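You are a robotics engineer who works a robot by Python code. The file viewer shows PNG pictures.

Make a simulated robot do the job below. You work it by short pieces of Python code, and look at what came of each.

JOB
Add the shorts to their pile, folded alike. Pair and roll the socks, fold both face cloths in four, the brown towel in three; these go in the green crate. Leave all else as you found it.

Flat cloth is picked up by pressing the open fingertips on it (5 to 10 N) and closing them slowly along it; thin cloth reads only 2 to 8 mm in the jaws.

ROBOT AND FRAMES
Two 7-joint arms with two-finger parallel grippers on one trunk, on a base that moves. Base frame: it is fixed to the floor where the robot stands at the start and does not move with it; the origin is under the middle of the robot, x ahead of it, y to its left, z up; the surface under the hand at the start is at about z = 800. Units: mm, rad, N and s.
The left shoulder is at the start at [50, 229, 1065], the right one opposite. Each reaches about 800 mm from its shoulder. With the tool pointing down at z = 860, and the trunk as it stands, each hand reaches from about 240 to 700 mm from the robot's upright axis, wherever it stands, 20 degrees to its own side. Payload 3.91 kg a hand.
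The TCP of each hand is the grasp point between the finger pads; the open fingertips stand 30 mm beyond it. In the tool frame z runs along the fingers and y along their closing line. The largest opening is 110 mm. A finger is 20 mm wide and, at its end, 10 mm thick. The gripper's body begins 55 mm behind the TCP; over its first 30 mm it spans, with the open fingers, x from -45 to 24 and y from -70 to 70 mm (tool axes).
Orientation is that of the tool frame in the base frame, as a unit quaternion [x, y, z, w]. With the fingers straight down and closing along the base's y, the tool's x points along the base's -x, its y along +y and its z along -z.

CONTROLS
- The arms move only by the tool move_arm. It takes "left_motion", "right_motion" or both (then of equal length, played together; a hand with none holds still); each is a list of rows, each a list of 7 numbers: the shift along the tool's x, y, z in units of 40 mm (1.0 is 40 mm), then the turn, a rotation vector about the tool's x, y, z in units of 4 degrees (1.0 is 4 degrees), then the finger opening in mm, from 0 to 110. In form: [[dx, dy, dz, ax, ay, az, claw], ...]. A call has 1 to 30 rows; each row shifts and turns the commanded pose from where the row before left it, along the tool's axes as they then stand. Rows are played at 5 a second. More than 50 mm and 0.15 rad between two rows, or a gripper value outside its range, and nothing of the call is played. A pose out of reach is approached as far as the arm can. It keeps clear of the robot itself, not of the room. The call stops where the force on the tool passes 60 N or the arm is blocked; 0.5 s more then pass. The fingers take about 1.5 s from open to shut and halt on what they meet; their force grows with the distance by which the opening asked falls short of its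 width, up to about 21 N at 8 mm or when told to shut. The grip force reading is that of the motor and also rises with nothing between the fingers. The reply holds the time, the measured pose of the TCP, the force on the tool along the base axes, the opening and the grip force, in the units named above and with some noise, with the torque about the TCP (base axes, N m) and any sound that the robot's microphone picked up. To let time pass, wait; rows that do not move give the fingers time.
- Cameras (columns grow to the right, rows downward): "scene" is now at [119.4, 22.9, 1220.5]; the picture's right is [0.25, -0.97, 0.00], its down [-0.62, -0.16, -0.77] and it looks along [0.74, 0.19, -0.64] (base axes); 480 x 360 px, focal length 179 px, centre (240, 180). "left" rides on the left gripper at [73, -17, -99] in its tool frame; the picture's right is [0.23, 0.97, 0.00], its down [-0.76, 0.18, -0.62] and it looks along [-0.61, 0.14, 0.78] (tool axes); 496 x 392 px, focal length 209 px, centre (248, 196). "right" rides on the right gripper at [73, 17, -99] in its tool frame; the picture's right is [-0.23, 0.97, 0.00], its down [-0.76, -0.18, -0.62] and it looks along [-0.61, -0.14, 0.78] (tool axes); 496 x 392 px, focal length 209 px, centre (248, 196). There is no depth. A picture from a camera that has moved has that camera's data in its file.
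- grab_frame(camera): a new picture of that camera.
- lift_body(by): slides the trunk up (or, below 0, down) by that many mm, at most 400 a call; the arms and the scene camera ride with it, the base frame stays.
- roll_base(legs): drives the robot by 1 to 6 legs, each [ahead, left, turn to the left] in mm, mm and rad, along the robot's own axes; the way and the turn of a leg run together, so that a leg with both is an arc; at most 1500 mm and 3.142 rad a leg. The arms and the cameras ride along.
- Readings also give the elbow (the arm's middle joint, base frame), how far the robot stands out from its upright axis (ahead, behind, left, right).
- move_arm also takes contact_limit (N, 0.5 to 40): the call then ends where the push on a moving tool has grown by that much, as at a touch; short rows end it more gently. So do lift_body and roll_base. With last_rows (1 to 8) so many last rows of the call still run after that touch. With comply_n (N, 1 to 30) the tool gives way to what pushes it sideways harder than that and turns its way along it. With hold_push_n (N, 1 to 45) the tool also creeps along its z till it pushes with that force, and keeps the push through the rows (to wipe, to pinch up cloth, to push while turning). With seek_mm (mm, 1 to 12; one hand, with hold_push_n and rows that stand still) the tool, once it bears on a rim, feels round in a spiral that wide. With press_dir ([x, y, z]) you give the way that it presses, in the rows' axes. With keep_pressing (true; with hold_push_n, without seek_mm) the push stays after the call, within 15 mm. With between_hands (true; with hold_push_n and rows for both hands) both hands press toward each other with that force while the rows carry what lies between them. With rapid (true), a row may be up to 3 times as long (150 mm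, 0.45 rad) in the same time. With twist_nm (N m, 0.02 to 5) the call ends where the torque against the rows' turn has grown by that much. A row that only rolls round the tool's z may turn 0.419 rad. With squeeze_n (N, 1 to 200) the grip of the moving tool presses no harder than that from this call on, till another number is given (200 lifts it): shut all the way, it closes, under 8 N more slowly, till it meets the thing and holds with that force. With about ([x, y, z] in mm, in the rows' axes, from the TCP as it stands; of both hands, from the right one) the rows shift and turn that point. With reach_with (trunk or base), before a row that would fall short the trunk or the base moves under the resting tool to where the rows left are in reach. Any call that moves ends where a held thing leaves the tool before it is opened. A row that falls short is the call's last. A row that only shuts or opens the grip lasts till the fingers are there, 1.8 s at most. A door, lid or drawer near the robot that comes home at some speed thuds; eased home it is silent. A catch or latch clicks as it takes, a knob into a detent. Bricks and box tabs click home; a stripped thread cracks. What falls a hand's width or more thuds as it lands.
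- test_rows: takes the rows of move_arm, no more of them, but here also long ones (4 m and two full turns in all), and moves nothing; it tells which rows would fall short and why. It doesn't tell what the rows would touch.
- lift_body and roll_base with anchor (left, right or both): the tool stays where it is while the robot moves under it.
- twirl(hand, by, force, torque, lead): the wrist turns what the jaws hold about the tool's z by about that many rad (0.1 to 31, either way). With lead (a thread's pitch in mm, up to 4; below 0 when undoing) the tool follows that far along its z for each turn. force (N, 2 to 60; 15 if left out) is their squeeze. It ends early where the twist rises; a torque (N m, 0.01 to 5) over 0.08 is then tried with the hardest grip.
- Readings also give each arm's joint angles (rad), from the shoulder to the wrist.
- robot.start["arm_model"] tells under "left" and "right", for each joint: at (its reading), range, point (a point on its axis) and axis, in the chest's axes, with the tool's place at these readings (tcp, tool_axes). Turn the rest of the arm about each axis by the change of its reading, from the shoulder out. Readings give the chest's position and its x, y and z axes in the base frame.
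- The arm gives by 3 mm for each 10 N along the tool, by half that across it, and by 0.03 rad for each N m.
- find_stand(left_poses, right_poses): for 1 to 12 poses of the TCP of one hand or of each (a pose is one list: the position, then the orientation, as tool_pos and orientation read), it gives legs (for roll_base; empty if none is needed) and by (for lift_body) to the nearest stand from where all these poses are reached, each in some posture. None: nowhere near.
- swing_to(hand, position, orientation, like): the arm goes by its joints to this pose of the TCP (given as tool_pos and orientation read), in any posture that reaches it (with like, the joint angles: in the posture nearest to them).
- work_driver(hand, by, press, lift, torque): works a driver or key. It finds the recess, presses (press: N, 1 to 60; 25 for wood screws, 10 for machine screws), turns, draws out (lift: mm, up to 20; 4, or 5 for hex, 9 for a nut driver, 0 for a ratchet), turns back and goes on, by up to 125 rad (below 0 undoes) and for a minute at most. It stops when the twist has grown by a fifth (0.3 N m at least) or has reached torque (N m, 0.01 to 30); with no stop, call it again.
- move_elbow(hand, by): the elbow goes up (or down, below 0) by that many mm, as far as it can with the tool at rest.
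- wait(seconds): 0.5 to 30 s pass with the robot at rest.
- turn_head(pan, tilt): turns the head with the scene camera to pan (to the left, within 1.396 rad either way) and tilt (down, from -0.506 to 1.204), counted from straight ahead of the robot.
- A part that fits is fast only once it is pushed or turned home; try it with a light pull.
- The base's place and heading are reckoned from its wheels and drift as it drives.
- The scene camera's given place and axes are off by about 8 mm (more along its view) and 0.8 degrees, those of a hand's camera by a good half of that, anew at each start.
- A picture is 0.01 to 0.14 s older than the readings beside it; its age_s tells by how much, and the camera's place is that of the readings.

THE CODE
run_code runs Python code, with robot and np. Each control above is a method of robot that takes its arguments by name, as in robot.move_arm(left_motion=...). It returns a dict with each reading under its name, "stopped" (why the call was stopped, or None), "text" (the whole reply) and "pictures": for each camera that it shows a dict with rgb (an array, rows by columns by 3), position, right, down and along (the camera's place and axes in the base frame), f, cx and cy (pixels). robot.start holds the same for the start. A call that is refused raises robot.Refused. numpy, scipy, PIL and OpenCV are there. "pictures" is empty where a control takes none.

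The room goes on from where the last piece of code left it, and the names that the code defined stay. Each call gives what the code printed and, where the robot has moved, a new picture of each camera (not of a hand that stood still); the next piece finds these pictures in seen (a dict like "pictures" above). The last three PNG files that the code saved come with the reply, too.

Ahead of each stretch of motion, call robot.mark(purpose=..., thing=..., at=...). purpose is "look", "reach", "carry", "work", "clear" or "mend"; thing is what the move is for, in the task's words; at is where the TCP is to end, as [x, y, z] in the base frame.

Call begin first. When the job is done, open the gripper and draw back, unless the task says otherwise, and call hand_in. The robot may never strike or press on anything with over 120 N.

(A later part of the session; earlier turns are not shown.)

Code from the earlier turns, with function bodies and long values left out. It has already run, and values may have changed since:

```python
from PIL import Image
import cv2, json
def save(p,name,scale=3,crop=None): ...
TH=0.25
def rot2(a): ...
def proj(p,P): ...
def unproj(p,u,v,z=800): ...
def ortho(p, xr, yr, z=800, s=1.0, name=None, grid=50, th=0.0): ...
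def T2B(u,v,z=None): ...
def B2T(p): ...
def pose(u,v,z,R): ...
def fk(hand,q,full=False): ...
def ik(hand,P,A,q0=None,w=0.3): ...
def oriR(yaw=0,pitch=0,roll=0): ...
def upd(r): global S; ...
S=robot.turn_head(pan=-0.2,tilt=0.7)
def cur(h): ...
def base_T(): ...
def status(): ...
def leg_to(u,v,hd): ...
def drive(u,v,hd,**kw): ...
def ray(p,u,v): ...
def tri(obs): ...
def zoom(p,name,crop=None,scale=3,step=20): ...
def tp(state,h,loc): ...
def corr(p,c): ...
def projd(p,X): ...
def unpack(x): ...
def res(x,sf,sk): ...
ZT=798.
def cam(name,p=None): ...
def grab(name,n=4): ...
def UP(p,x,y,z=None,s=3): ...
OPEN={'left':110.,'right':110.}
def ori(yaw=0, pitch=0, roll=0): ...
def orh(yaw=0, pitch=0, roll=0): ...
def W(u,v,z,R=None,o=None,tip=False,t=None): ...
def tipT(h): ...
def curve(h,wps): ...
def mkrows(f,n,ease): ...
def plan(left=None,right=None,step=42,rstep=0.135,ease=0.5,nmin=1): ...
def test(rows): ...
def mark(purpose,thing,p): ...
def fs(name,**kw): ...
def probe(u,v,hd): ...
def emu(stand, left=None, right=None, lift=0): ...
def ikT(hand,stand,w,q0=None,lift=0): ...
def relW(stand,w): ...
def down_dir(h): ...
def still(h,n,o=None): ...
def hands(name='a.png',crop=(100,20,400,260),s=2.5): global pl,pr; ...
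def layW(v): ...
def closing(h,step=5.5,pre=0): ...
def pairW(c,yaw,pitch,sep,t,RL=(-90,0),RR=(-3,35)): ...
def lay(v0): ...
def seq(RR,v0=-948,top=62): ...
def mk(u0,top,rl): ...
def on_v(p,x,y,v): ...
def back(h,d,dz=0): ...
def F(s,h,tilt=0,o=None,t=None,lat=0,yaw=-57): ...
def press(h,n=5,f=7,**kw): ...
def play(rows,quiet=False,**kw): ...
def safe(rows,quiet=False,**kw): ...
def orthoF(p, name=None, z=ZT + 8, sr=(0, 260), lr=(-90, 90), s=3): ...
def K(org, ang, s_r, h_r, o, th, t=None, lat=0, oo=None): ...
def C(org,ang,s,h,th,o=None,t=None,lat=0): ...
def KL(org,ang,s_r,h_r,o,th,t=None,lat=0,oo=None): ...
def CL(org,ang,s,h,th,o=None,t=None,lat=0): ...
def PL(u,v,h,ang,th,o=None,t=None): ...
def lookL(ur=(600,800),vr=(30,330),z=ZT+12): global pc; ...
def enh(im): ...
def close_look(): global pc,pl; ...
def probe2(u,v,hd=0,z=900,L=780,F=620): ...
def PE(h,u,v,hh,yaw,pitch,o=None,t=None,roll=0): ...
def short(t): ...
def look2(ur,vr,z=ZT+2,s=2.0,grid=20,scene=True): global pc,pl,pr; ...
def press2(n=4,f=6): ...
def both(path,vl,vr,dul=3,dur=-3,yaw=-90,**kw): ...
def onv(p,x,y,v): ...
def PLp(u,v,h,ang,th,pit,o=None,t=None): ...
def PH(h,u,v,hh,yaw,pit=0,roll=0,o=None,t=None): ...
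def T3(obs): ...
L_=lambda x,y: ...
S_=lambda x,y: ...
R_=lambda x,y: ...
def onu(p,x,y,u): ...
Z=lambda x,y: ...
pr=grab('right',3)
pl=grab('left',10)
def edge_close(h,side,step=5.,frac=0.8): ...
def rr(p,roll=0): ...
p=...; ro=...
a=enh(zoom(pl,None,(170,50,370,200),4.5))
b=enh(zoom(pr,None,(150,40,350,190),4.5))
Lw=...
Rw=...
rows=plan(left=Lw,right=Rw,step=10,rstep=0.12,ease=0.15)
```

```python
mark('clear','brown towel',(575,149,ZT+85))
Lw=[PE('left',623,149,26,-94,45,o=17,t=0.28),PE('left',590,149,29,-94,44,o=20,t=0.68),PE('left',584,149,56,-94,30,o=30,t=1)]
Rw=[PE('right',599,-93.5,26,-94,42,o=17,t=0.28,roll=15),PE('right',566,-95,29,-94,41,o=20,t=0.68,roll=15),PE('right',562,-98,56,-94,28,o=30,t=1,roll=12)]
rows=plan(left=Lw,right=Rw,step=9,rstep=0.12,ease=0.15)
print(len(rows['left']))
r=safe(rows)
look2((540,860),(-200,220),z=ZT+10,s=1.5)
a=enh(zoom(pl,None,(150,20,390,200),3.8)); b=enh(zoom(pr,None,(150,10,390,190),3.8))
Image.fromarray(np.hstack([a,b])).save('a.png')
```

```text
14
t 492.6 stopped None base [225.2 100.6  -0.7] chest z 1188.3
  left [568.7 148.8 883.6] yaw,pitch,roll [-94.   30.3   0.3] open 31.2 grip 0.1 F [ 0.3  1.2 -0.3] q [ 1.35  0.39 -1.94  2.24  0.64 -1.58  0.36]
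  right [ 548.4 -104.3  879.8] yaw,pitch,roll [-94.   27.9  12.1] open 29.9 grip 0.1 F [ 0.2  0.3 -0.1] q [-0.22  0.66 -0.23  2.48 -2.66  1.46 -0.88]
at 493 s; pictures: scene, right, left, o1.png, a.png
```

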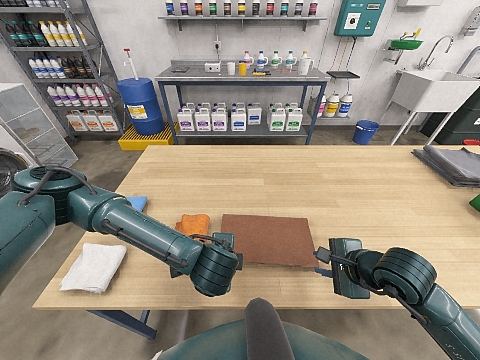

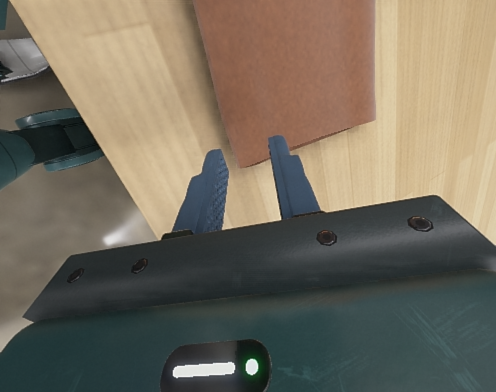

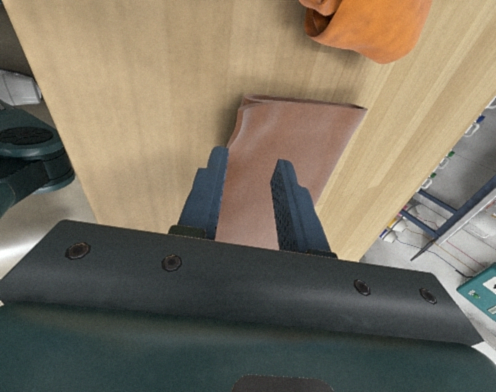

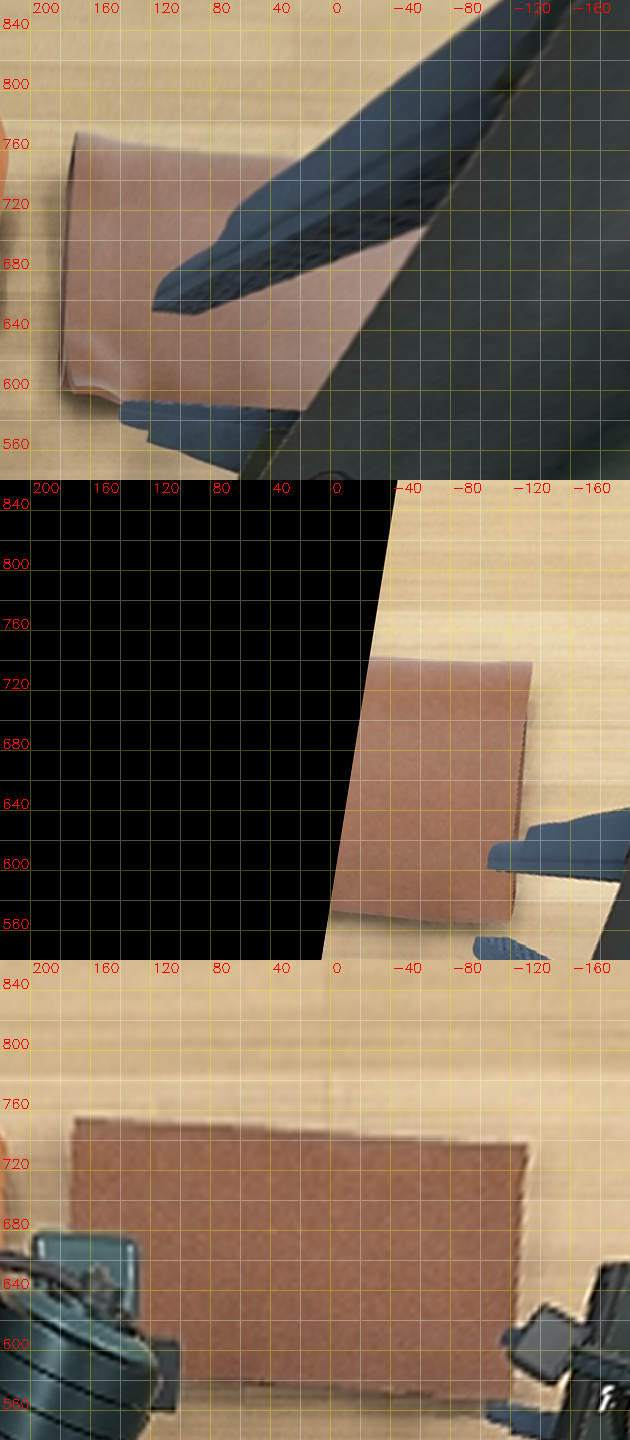

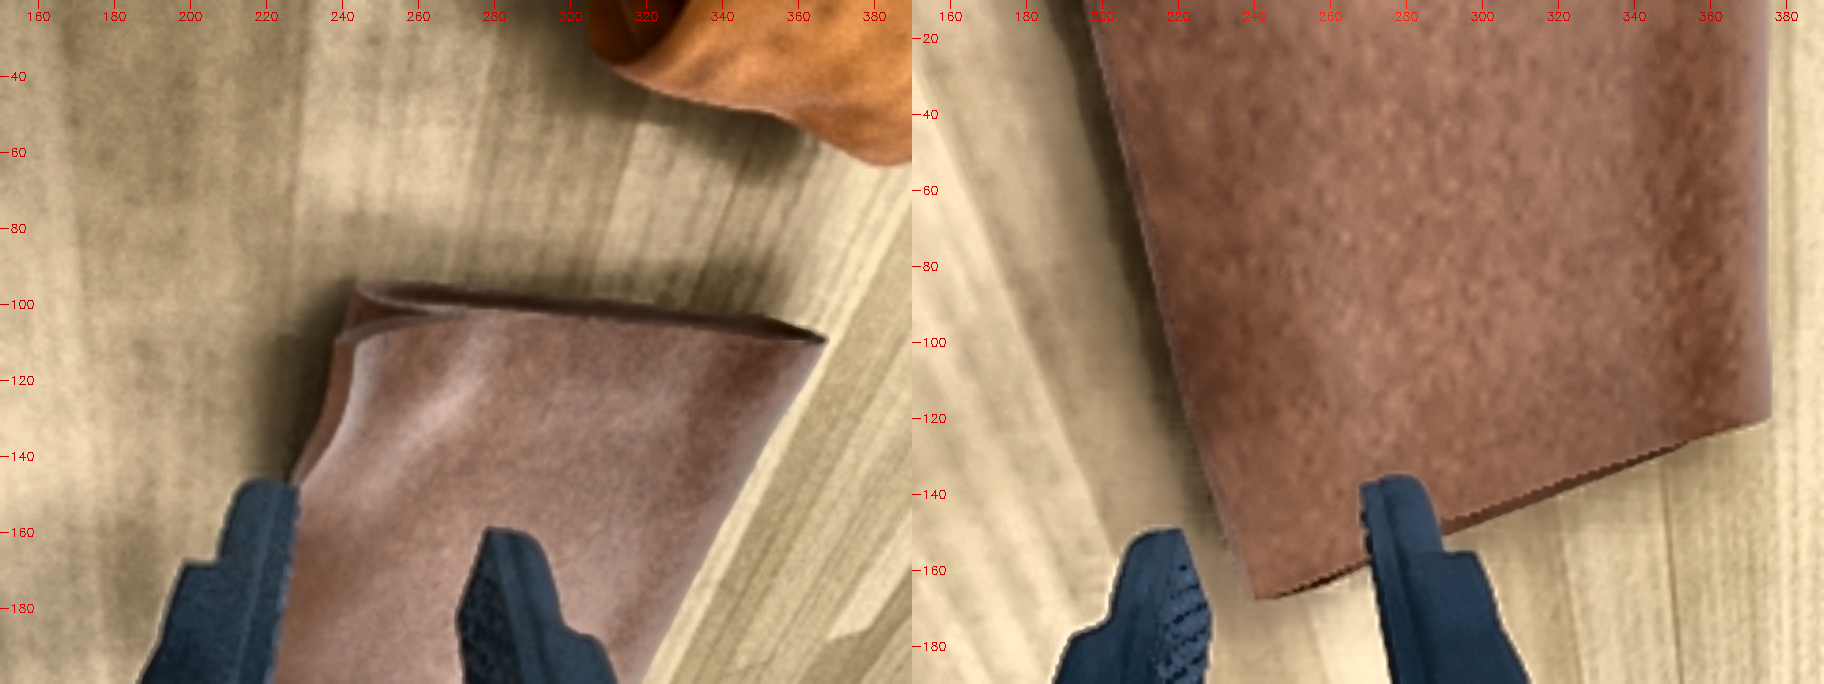

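```python
status()
import inspect
```

```text
t 492.6 stopped None base [225.2 100.6  -0.7] chest z 1188.3
  left [568.7 148.8 883.6] yaw,pitch,roll [-94.   30.3   0.3] open 31.2 grip 0.1 F [ 0.3  1.2 -0.3] q [ 1.35  0.39 -1.94  2.24  0.64 -1.58  0.36]
  right [ 548.4 -104.3  879.8] yaw,pitch,roll [-94.   27.9  12.1] open 29.9 grip 0.1 F [ 0.2  0.3 -0.1] q [-0.22  0.66 -0.23  2.48 -2.66  1.46 -0.88]
at 493 s; pictures: none, as the robot has not moved
```

```python
pc=grab('scene',6)
Image.fromarray(cv2.resize(pc['rgb'],None,fx=2.5,fy=2.5,interpolation=cv2.INTER_CUBIC)).save('a.png')
ortho(pc,(450,900),(-250,660),z=ZT+10,s=1.6,th=TH,grid=50,name='b.png')
hands('c.png',crop=(0,0,496,392),s=1.6)
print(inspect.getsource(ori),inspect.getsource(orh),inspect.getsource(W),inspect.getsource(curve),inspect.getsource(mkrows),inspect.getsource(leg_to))
```

```text
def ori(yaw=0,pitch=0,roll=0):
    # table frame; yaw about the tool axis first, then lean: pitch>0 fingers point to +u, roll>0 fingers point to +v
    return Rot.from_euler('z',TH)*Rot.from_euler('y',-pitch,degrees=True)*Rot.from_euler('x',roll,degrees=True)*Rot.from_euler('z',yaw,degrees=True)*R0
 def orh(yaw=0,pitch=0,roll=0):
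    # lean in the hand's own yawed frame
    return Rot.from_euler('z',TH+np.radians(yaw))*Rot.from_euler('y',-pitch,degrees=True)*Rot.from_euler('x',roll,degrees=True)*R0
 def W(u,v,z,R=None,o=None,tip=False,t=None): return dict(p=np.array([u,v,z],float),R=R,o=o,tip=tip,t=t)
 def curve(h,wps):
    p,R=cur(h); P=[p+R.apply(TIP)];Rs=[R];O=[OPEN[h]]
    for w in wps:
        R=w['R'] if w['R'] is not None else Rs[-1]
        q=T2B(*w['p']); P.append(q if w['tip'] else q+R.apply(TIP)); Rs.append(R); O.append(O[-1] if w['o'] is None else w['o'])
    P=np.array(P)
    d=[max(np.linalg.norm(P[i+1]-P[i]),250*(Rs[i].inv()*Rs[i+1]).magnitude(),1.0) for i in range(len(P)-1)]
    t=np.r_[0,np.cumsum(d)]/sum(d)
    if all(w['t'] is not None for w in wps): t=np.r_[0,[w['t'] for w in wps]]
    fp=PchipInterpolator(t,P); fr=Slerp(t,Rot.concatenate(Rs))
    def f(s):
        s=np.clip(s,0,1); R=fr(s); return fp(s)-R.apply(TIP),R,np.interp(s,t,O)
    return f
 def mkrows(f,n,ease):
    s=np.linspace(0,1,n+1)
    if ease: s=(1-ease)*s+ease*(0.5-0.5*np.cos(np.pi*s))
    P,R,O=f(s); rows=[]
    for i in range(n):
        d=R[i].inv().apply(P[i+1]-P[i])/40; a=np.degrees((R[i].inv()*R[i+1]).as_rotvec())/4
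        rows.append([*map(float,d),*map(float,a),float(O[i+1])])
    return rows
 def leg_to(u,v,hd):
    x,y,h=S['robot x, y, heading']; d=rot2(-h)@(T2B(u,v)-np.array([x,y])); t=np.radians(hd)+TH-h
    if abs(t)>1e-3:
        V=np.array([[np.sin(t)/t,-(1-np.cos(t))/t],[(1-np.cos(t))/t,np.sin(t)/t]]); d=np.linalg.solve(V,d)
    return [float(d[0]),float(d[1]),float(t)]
at 493 s; pictures: a.png, b.png, c.png
```

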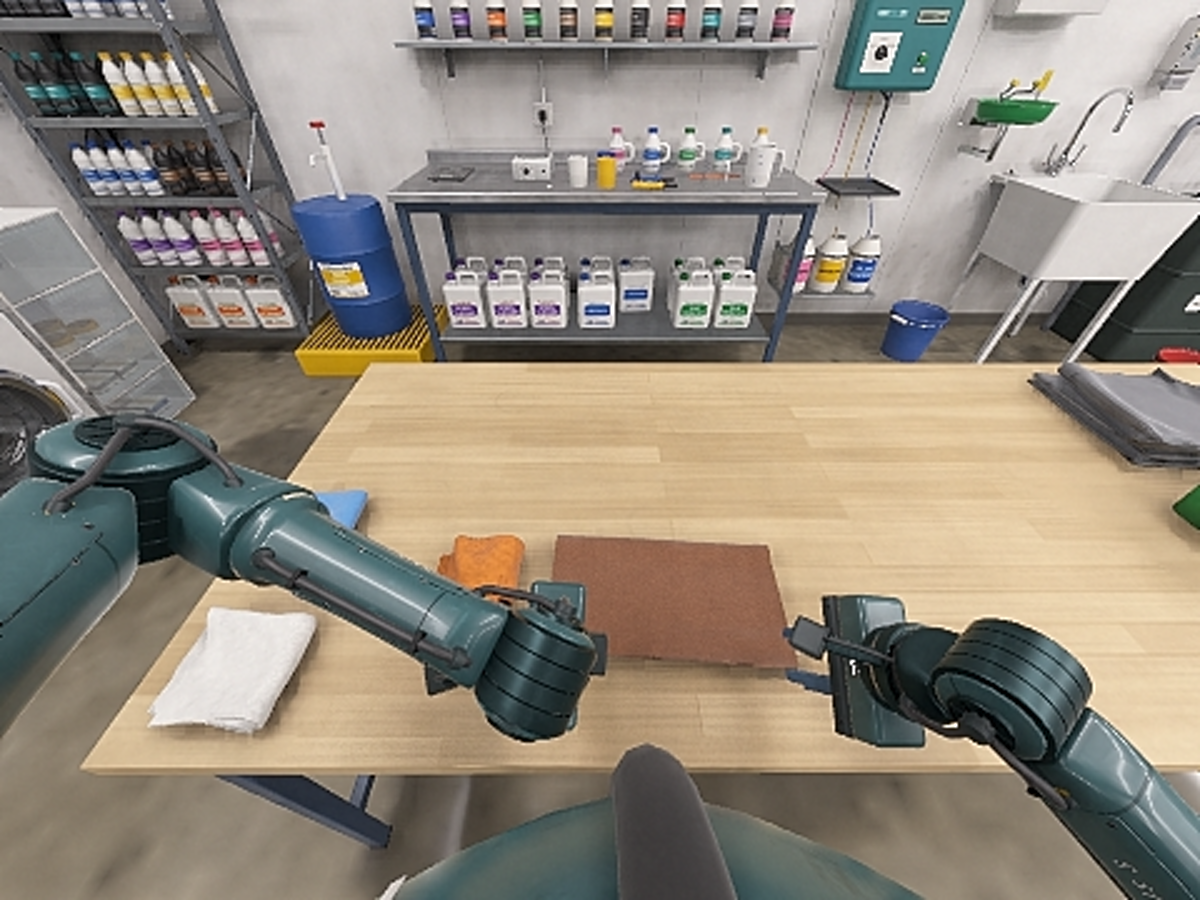

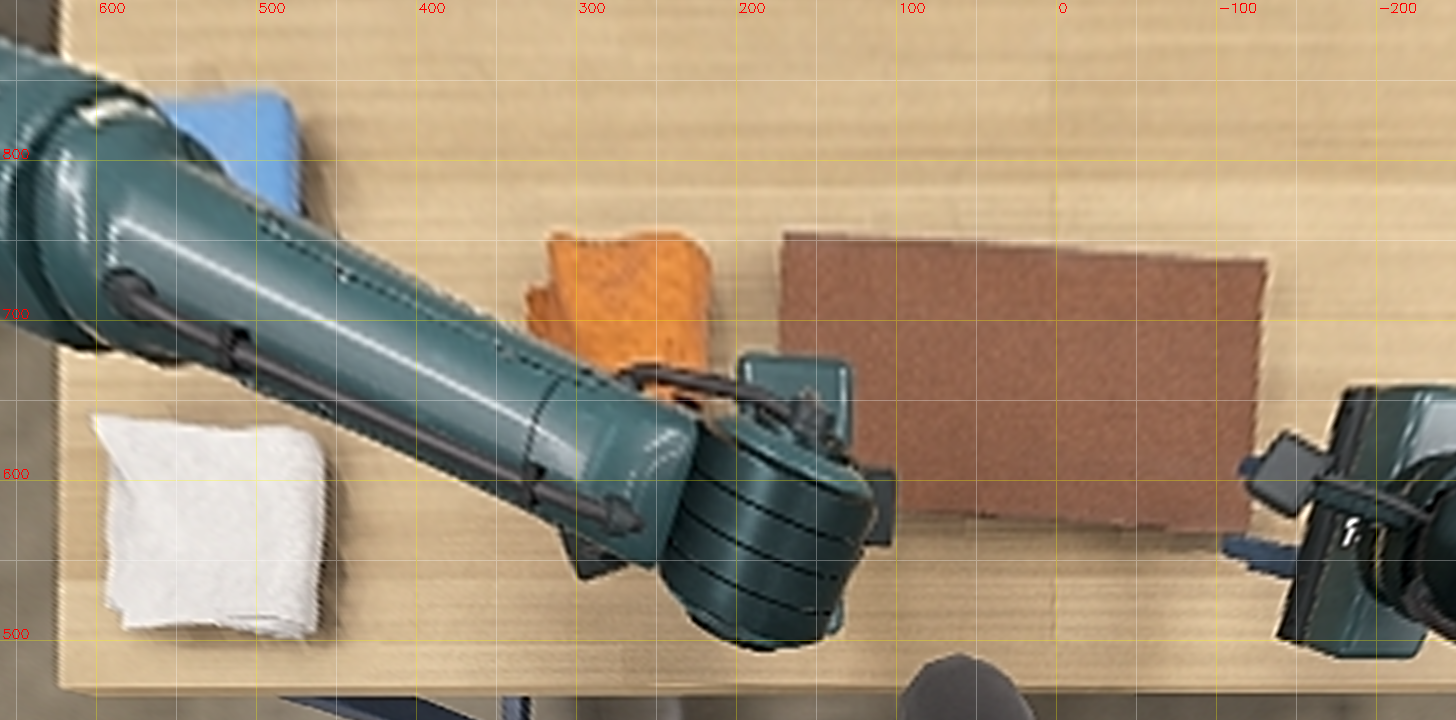

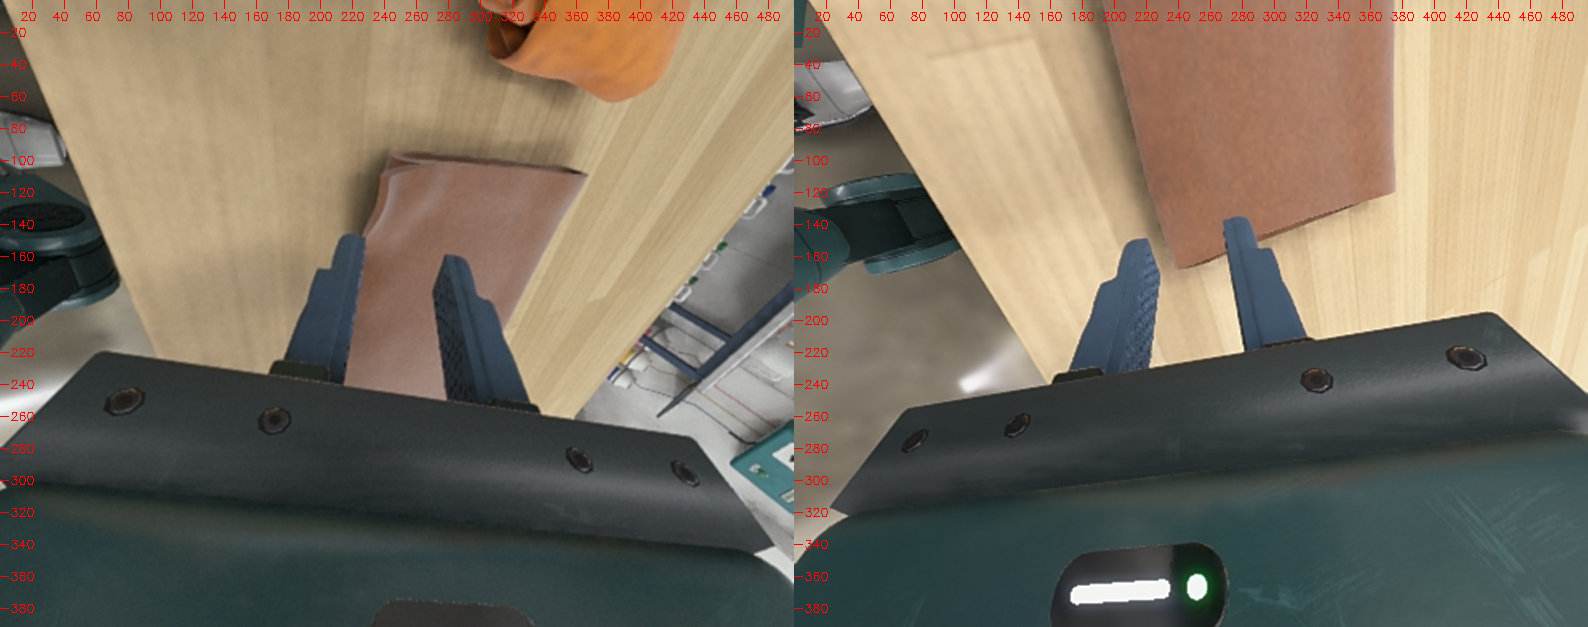

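```python
look2((520,780),(-170,220),z=ZT+10,s=2.2,grid=20)
zoom(pl,'a.png',(190,70,390,250),5)
zoom(pr,'b.png',(170,0,400,200),5)
print(B2T(*S['right_elbow']) if True else 0, B2T(*S['left_elbow']))
print(S.keys())
```

```text
Traceback (most recent call last):
  File "code163", line 4, in <module>
    print(B2T(*S['right_elbow']) if True else 0, B2T(*S['left_elbow']))
          ~~~^^^^^^^^^^^^^^^^^^^
TypeError: B2T() takes 1 positional argument but 3 were given
at 493 s; pictures: o1.png, a.png, b.png
```

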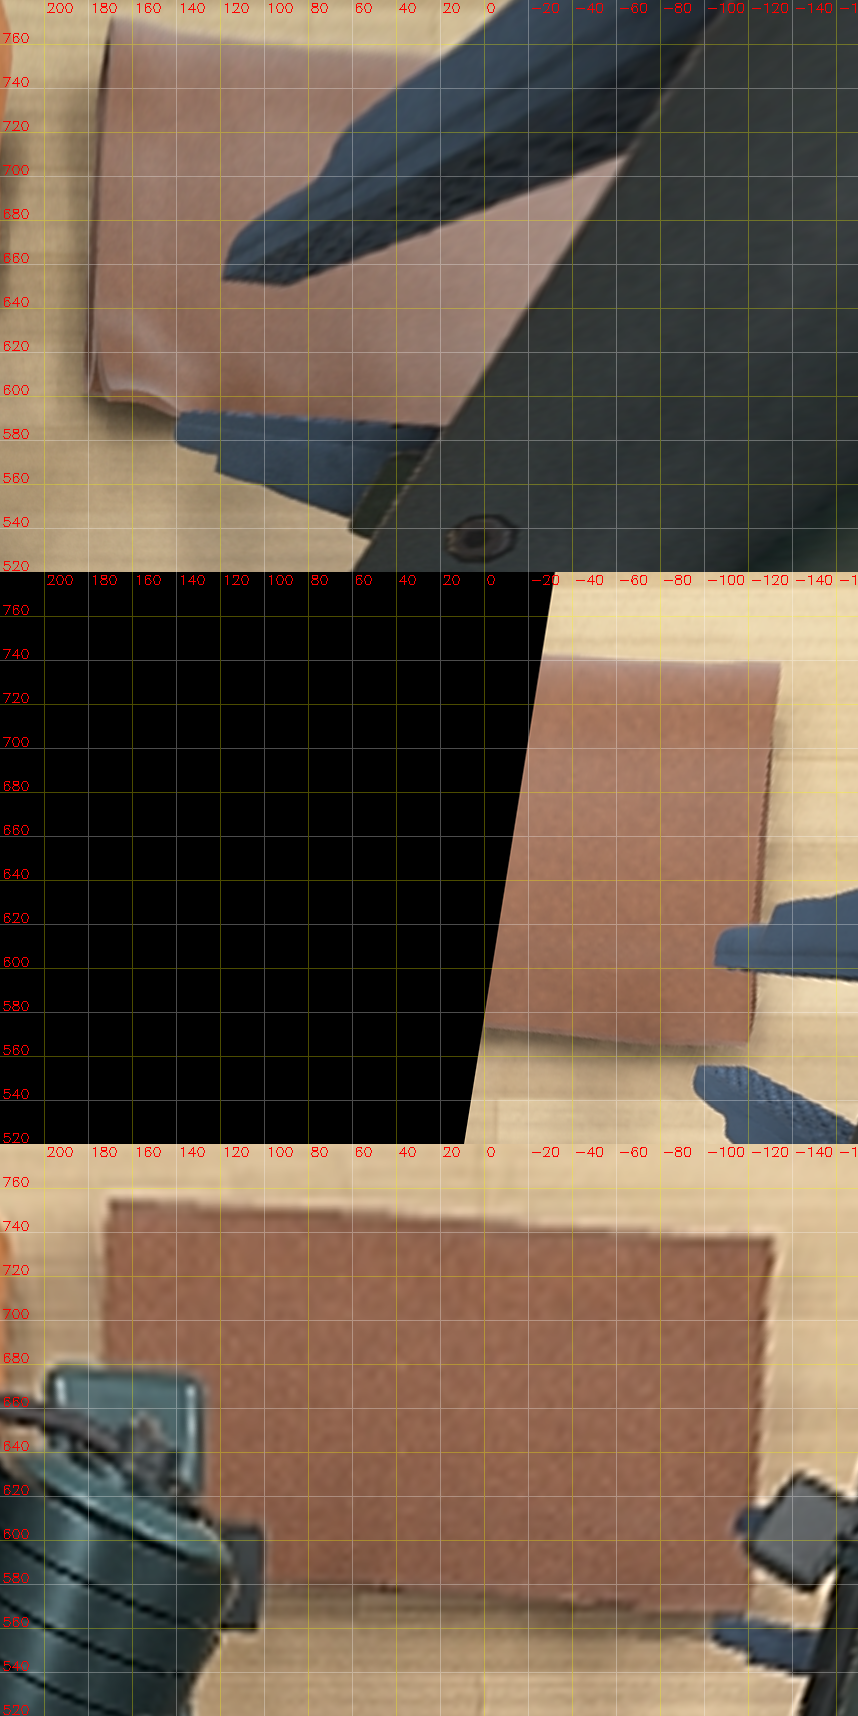

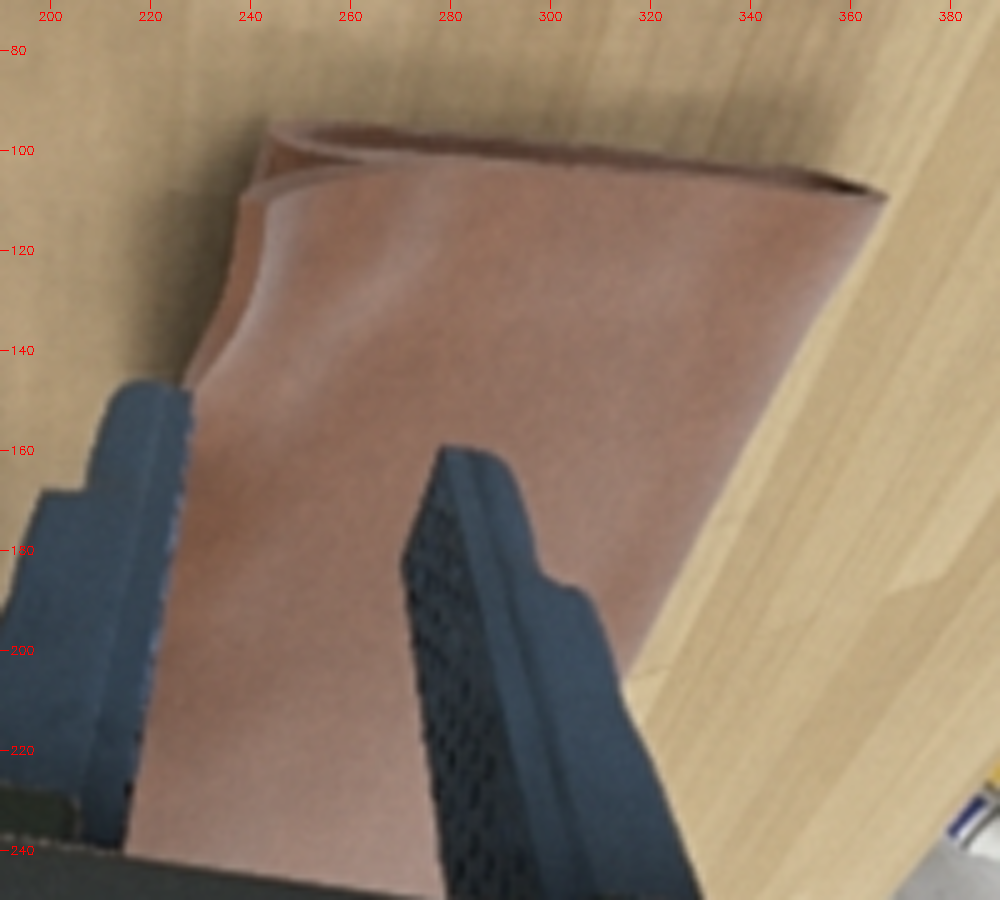

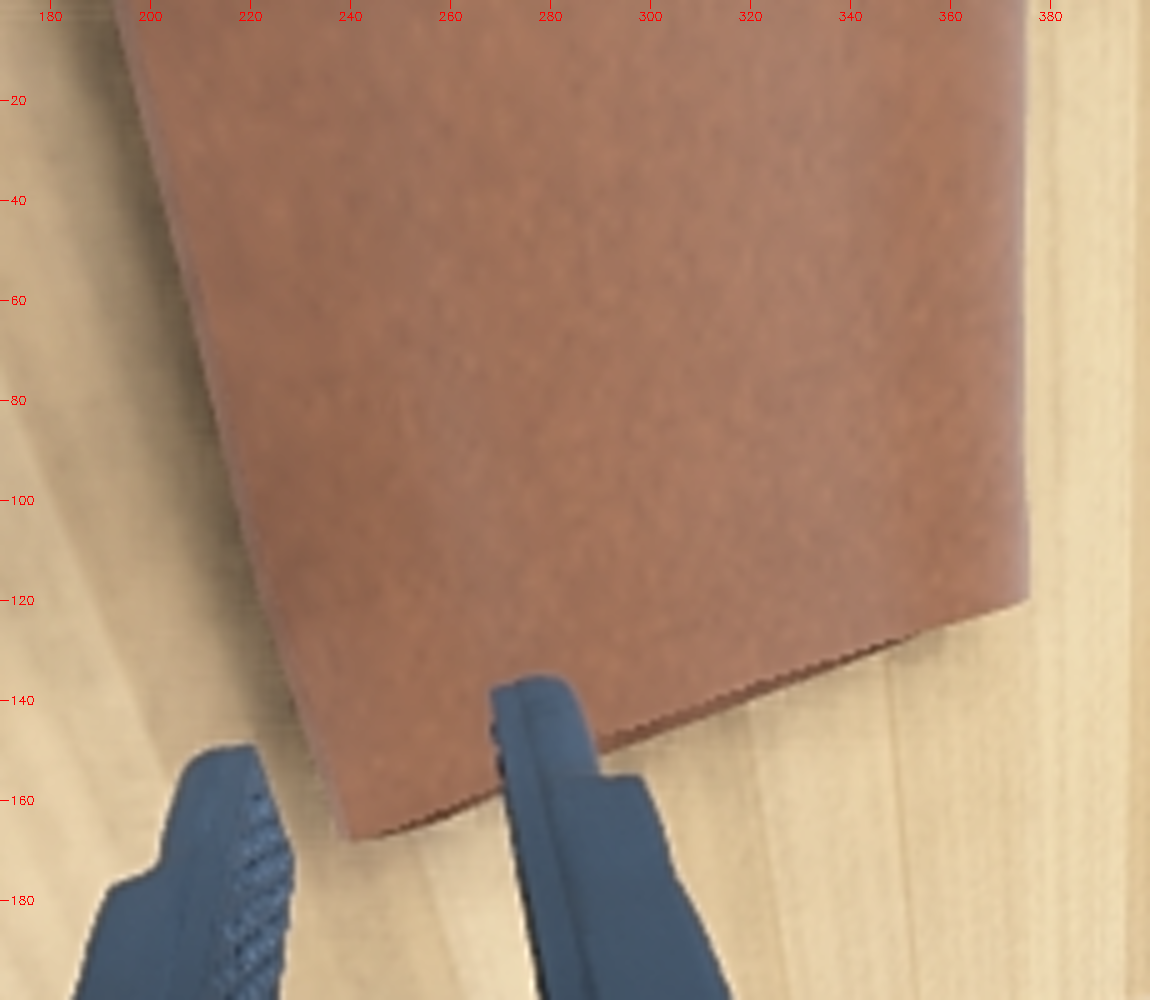

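```python
print(B2T(S['right_elbow']), B2T(S['left_elbow']))
L=[PE('left',600,142,30,-94,10,o=38,t=0.6),PE('left',604,140,12,-94,4,o=38,t=1)]
Rr=[PE('right',575,-88,30,-94,10,o=38,t=0.6,roll=3),PE('right',579,-85,12,-94,4,o=38,t=1)]
rows=plan(left=L,right=Rr,step=20)
print(len(rows['left']),robot.test_rows(left_motion=rows['left'],right_motion=rows['right'])['text'])
for su in (225,200,180):
  for lift in (0,):
    L=[PE('left',u,-895,h,-90,p) for u,h,p in [(620,290,4),(790,290,4),(790,150,4),(720,80,8),(650,30,10),(620,25,10),(620,150,10)]]
    Rr=[PE('right',u,-1120,h,-90,p) for u,h,p in [(620,290,4),(790,290,4),(790,150,4),(720,80,8),(650,30,10),(620,25,10),(620,150,10)]]
    print(su,lift,emu((su,-985,0),left=L,right=Rr,lift=lift))
```

```text
[ 236.59473949 -314.30547123  942.1       ] [ 563.97899512  425.8066616  1118.        ]
6 every row is in reach
225 0 every row is in reach
200 0 every row is in reach
180 0 every row is in reach
at 493 s; pictures: scene
```

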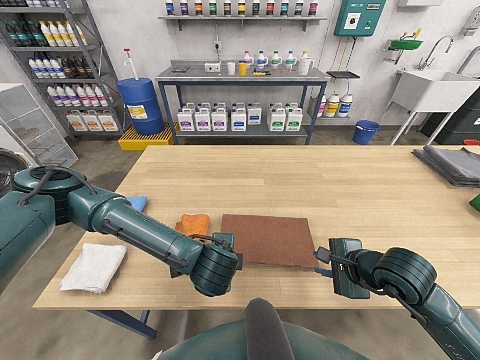

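```python
mark('reach','brown towel',(604,140,ZT+33))
L=[PE('left',601,142,32,-94,10,o=38,t=0.6),PE('left',604,140,10,-94,4,o=38,t=1)]
Rr=[PE('right',576,-88,32,-94,10,o=38,t=0.6,roll=3),PE('right',579,-85,10,-94,4,o=38,t=1)]
safe(plan(left=L,right=Rr,step=20))
print(B2T(S['right_elbow']))
hands('a.png',crop=(130,60,380,260),s=3)
```

```text
t 494.4 stopped None base [225.2 100.6  -0.7] chest z 1187.7
  left [602.2 140.  841.5] yaw,pitch,roll [-94.1   3.9  -0. ] open 36.5 grip 0.0 F [-0.1  0.1  0.9] q [ 1.32  0.4  -1.81  1.86  1.17 -1.32 -0.09]
  right [576.7 -85.4 837.3] yaw,pitch,roll [-94.    4.   -0.2] open 37.0 grip 0.0 F [-0.1  0.1  1.9] q [ 0.3   0.6  -0.65  2.12 -2.5   1.87 -0.66]
[ 366.3538532 -294.8020764  941.       ]
at 494 s; pictures: scene, right, left, a.png
```

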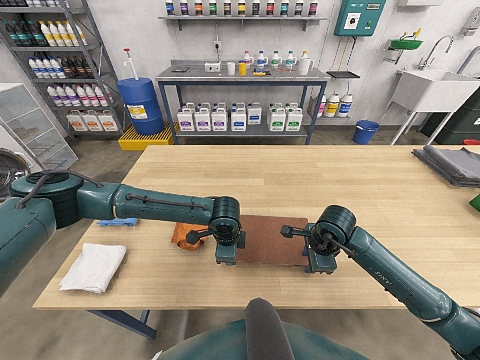

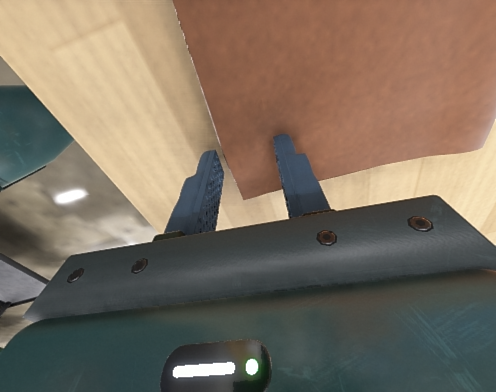

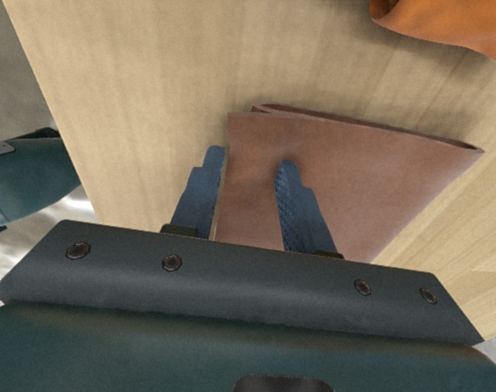

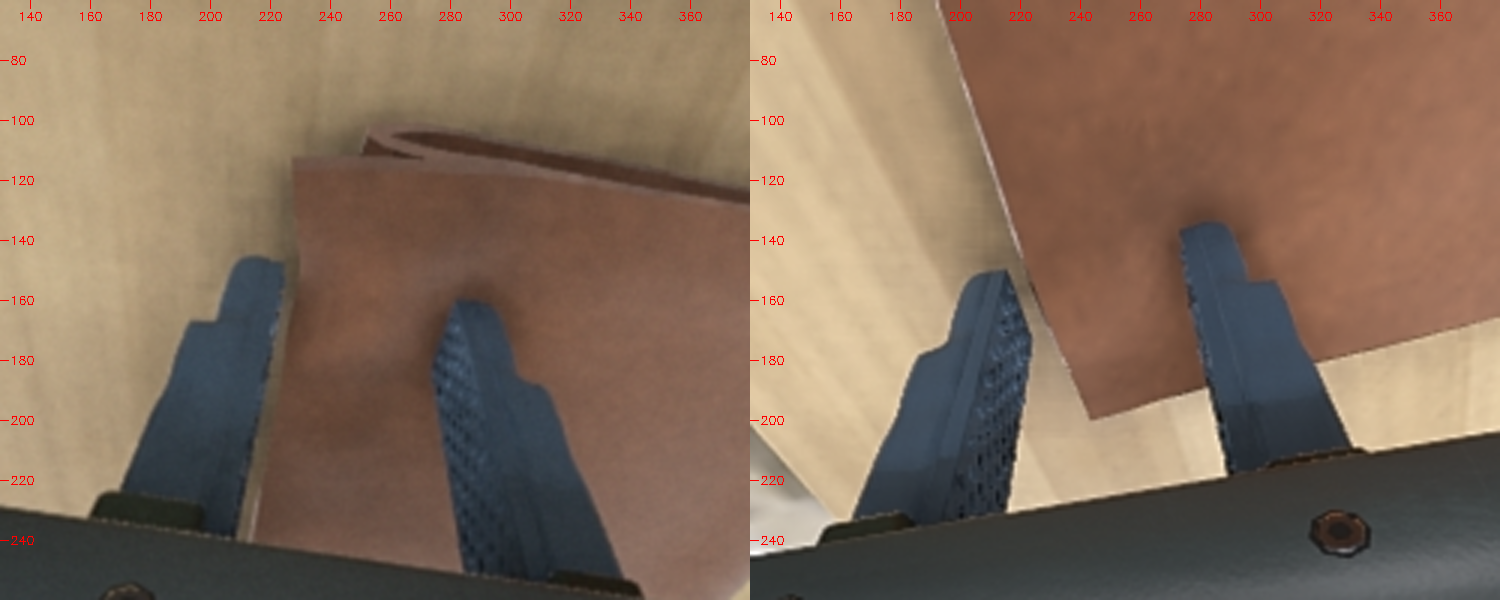

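```python
press2(4,6)
r=play({h:edge_close(h,+1) for h in ('left','right')},hold_push_n=6)
hands('a.png',crop=(130,60,380,260),s=3)
```

```text
pressed left [604.2 139.9 807.4] [-0.1, -0.1, 2.7]
pressed right [578.7 -85.4 805.2] [-0.1, -0.3, 4.6]
t 501.9 stopped None base [225.2 100.6  -0.7] chest z 1187.7
  left [612.4 138.7 836.8] yaw,pitch,roll [-94.1   4.4  -0.4] open 9.9 grip 18.6 F [-0.1 -0.2  6. ] q [ 1.31  0.39 -1.8   1.82  1.17 -1.31 -0.11]
  right [587.4 -85.5 836.1] yaw,pitch,roll [-94.1   4.2  -0.2] open 4.4 grip 3.0 F [0.4 0.2 5.5] q [ 0.33  0.59 -0.65  2.08 -2.49  1.85 -0.67]
at 502 s; pictures: scene, right, left, a.png
```

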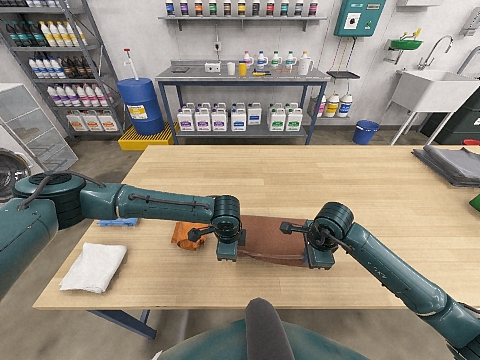

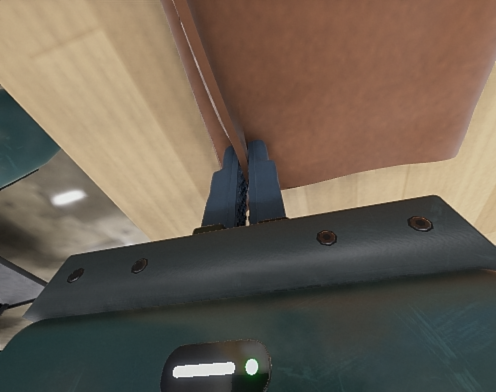

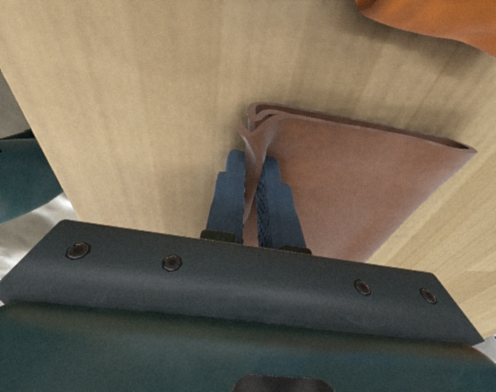

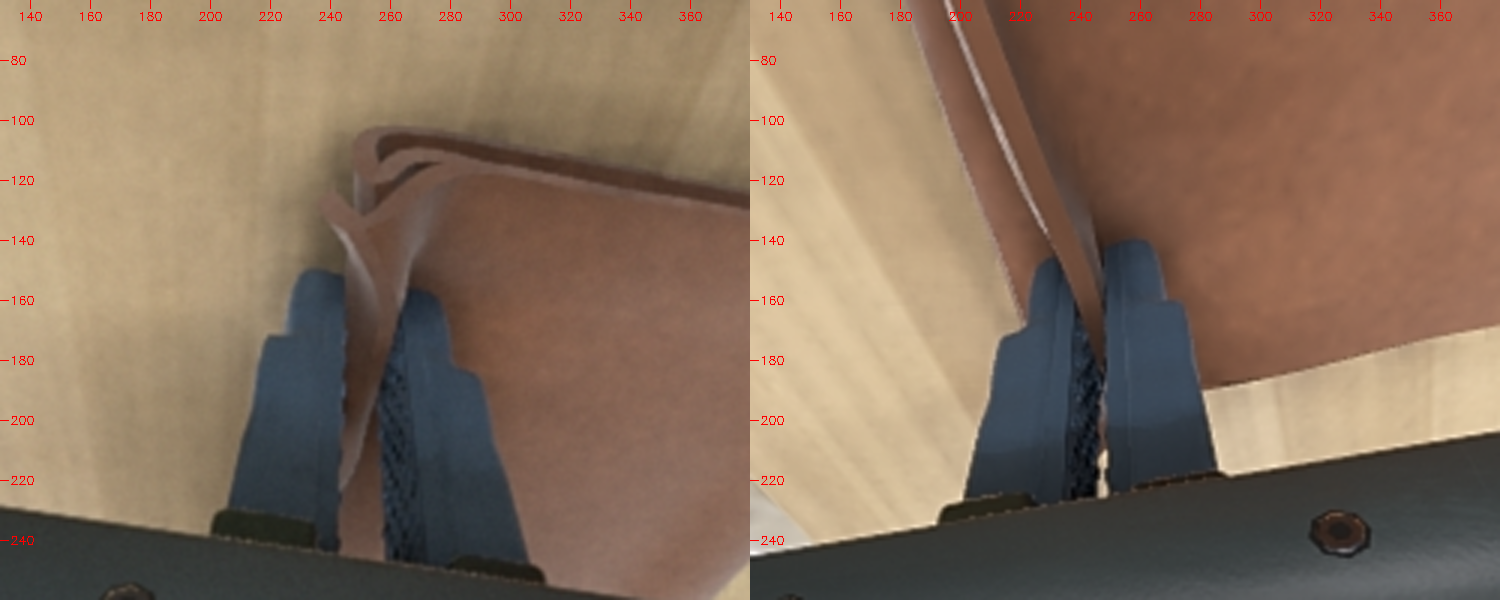

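```python
r=robot.grab_frame(camera='right'); print(r['text'][:900])
pl=grab('left',6);pr=grab('right',6);pc=grab('scene',6)
zoom(pl,'a.png',(200,80,330,250),7)
zoom(pr,'b.png',(150,0,310,250),5)
zoom(pc,'c.png',(200,190,350,290),7)
```

```text
taken
at 502 s; pictures: a.png, b.png, c.png
```

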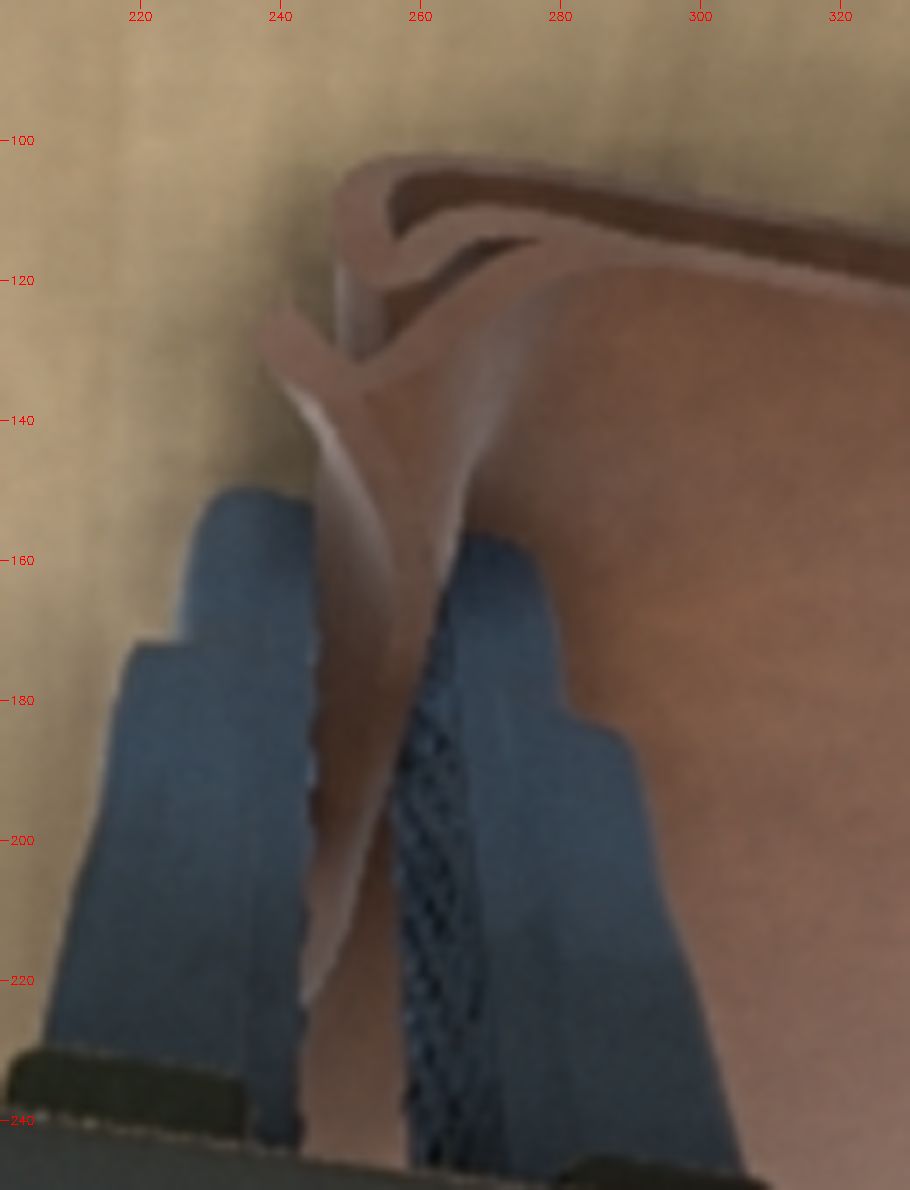

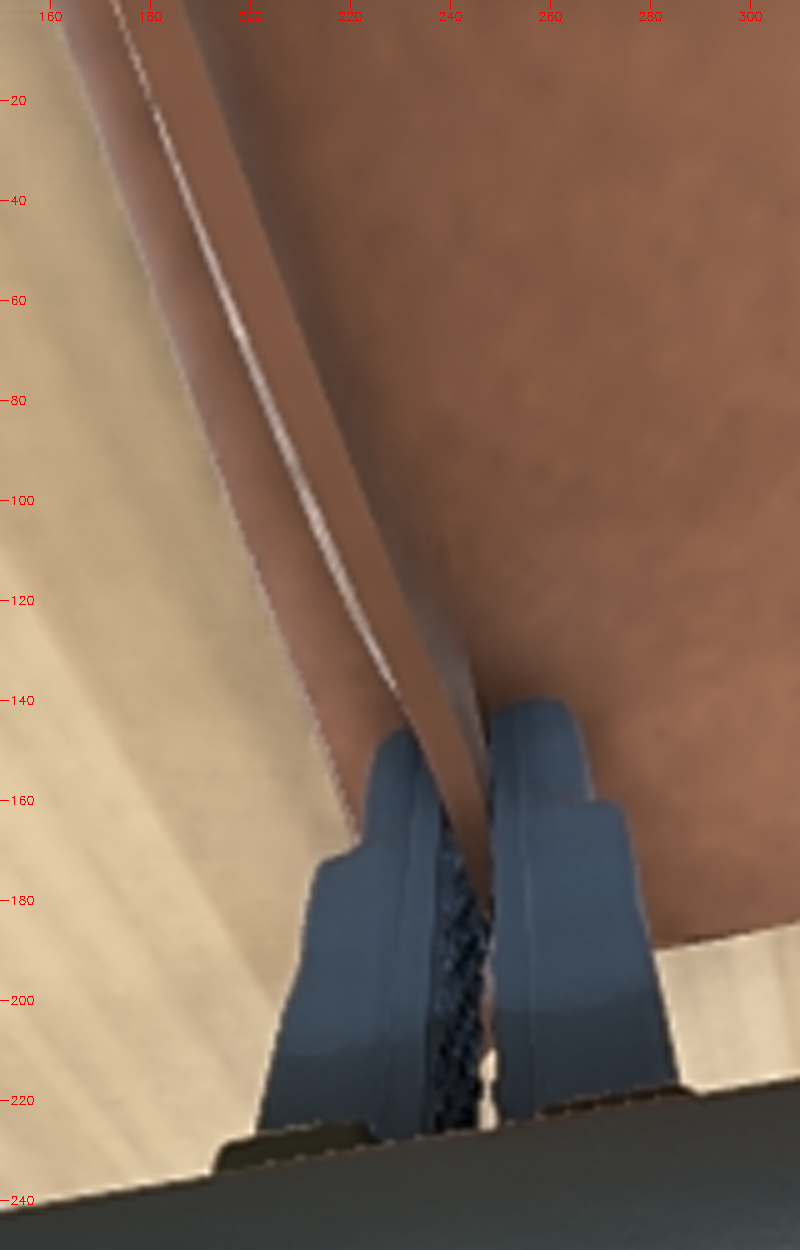

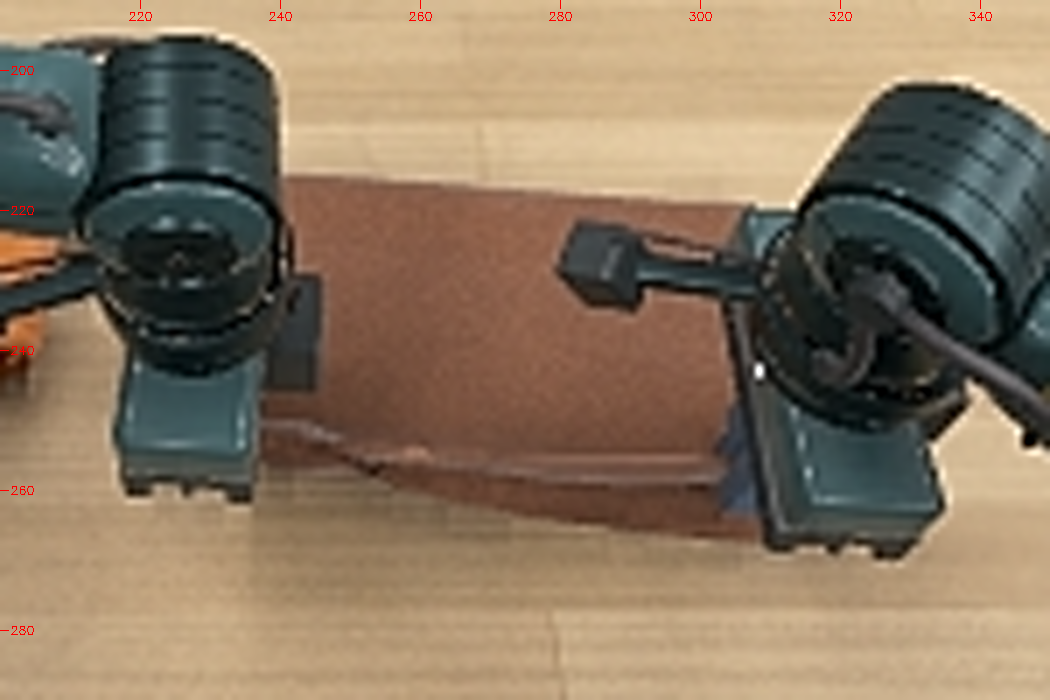

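```python
status()
for xy in [(220,165),(205,125),(162,0)]: print(UP(pr,*xy,ZT+4))
print(tipT('left'),tipT('right'),OPEN)
def RW(ui,hi,o,p,v=-85.5,t=None,h='right'):
    return PE(h,ui-o/2*np.cos(np.radians(p)),v,hi-o/2*np.sin(np.radians(p)),-94,p,o=o,t=t)
rows=plan(right=[RW(594,15,14,6,t=0.3),RW(596,21,36,11,t=0.7),RW(597,15,44,14,t=1)],step=8,nmin=7)
print(len(rows['right']),robot.test_rows(right_motion=rows['right'])['text'])
print(emu(tuple(base_T()),right=[RW(597,15,44,14),RW(597,8,10,21)]))
```

```text
t 501.9 stopped None base [225.2 100.6  -0.7] chest z 1187.7
  left [612.4 138.7 836.8] yaw,pitch,roll [-94.1   4.4  -0.4] open 9.9 grip 18.6 F [-0.1 -0.2  6. ] q [ 1.31  0.39 -1.8   1.82  1.17 -1.31 -0.11]
  right [587.4 -85.5 836.1] yaw,pitch,roll [-94.1   4.2  -0.2] open 4.4 grip 3.0 F [0.4 0.2 5.5] q [ 0.33  0.59 -0.65  2.08 -2.49  1.85 -0.67]
[524.3  -6.1 802. ]
[526.2  -1.2 802. ]
[532.1  12.1 802. ]
[614.64108362 138.51427875 806.88790409] [589.62810676 -85.58727199 806.18215564] {'left': 0.0, 'right': 0.0}
7 every row is in reach
every row is in reach
at 502 s; pictures: scene
```

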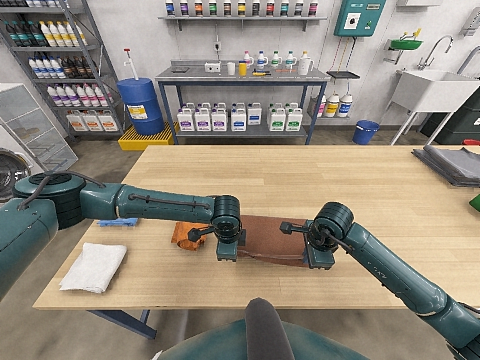

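```python
for xy in [(220,165),(205,125),(162,0)]: print(UP(pr,*xy,ZT+4,s=1))
ortho(pr,(540,680),(-140,0),z=ZT+4,s=5,th=TH,grid=10,name='a.png');
```

```text
[567.5 -88.1 802. ]
[569.7 -58.8 802. ]
[575.6  -1.5 802. ]
at 502 s; pictures: a.png
```

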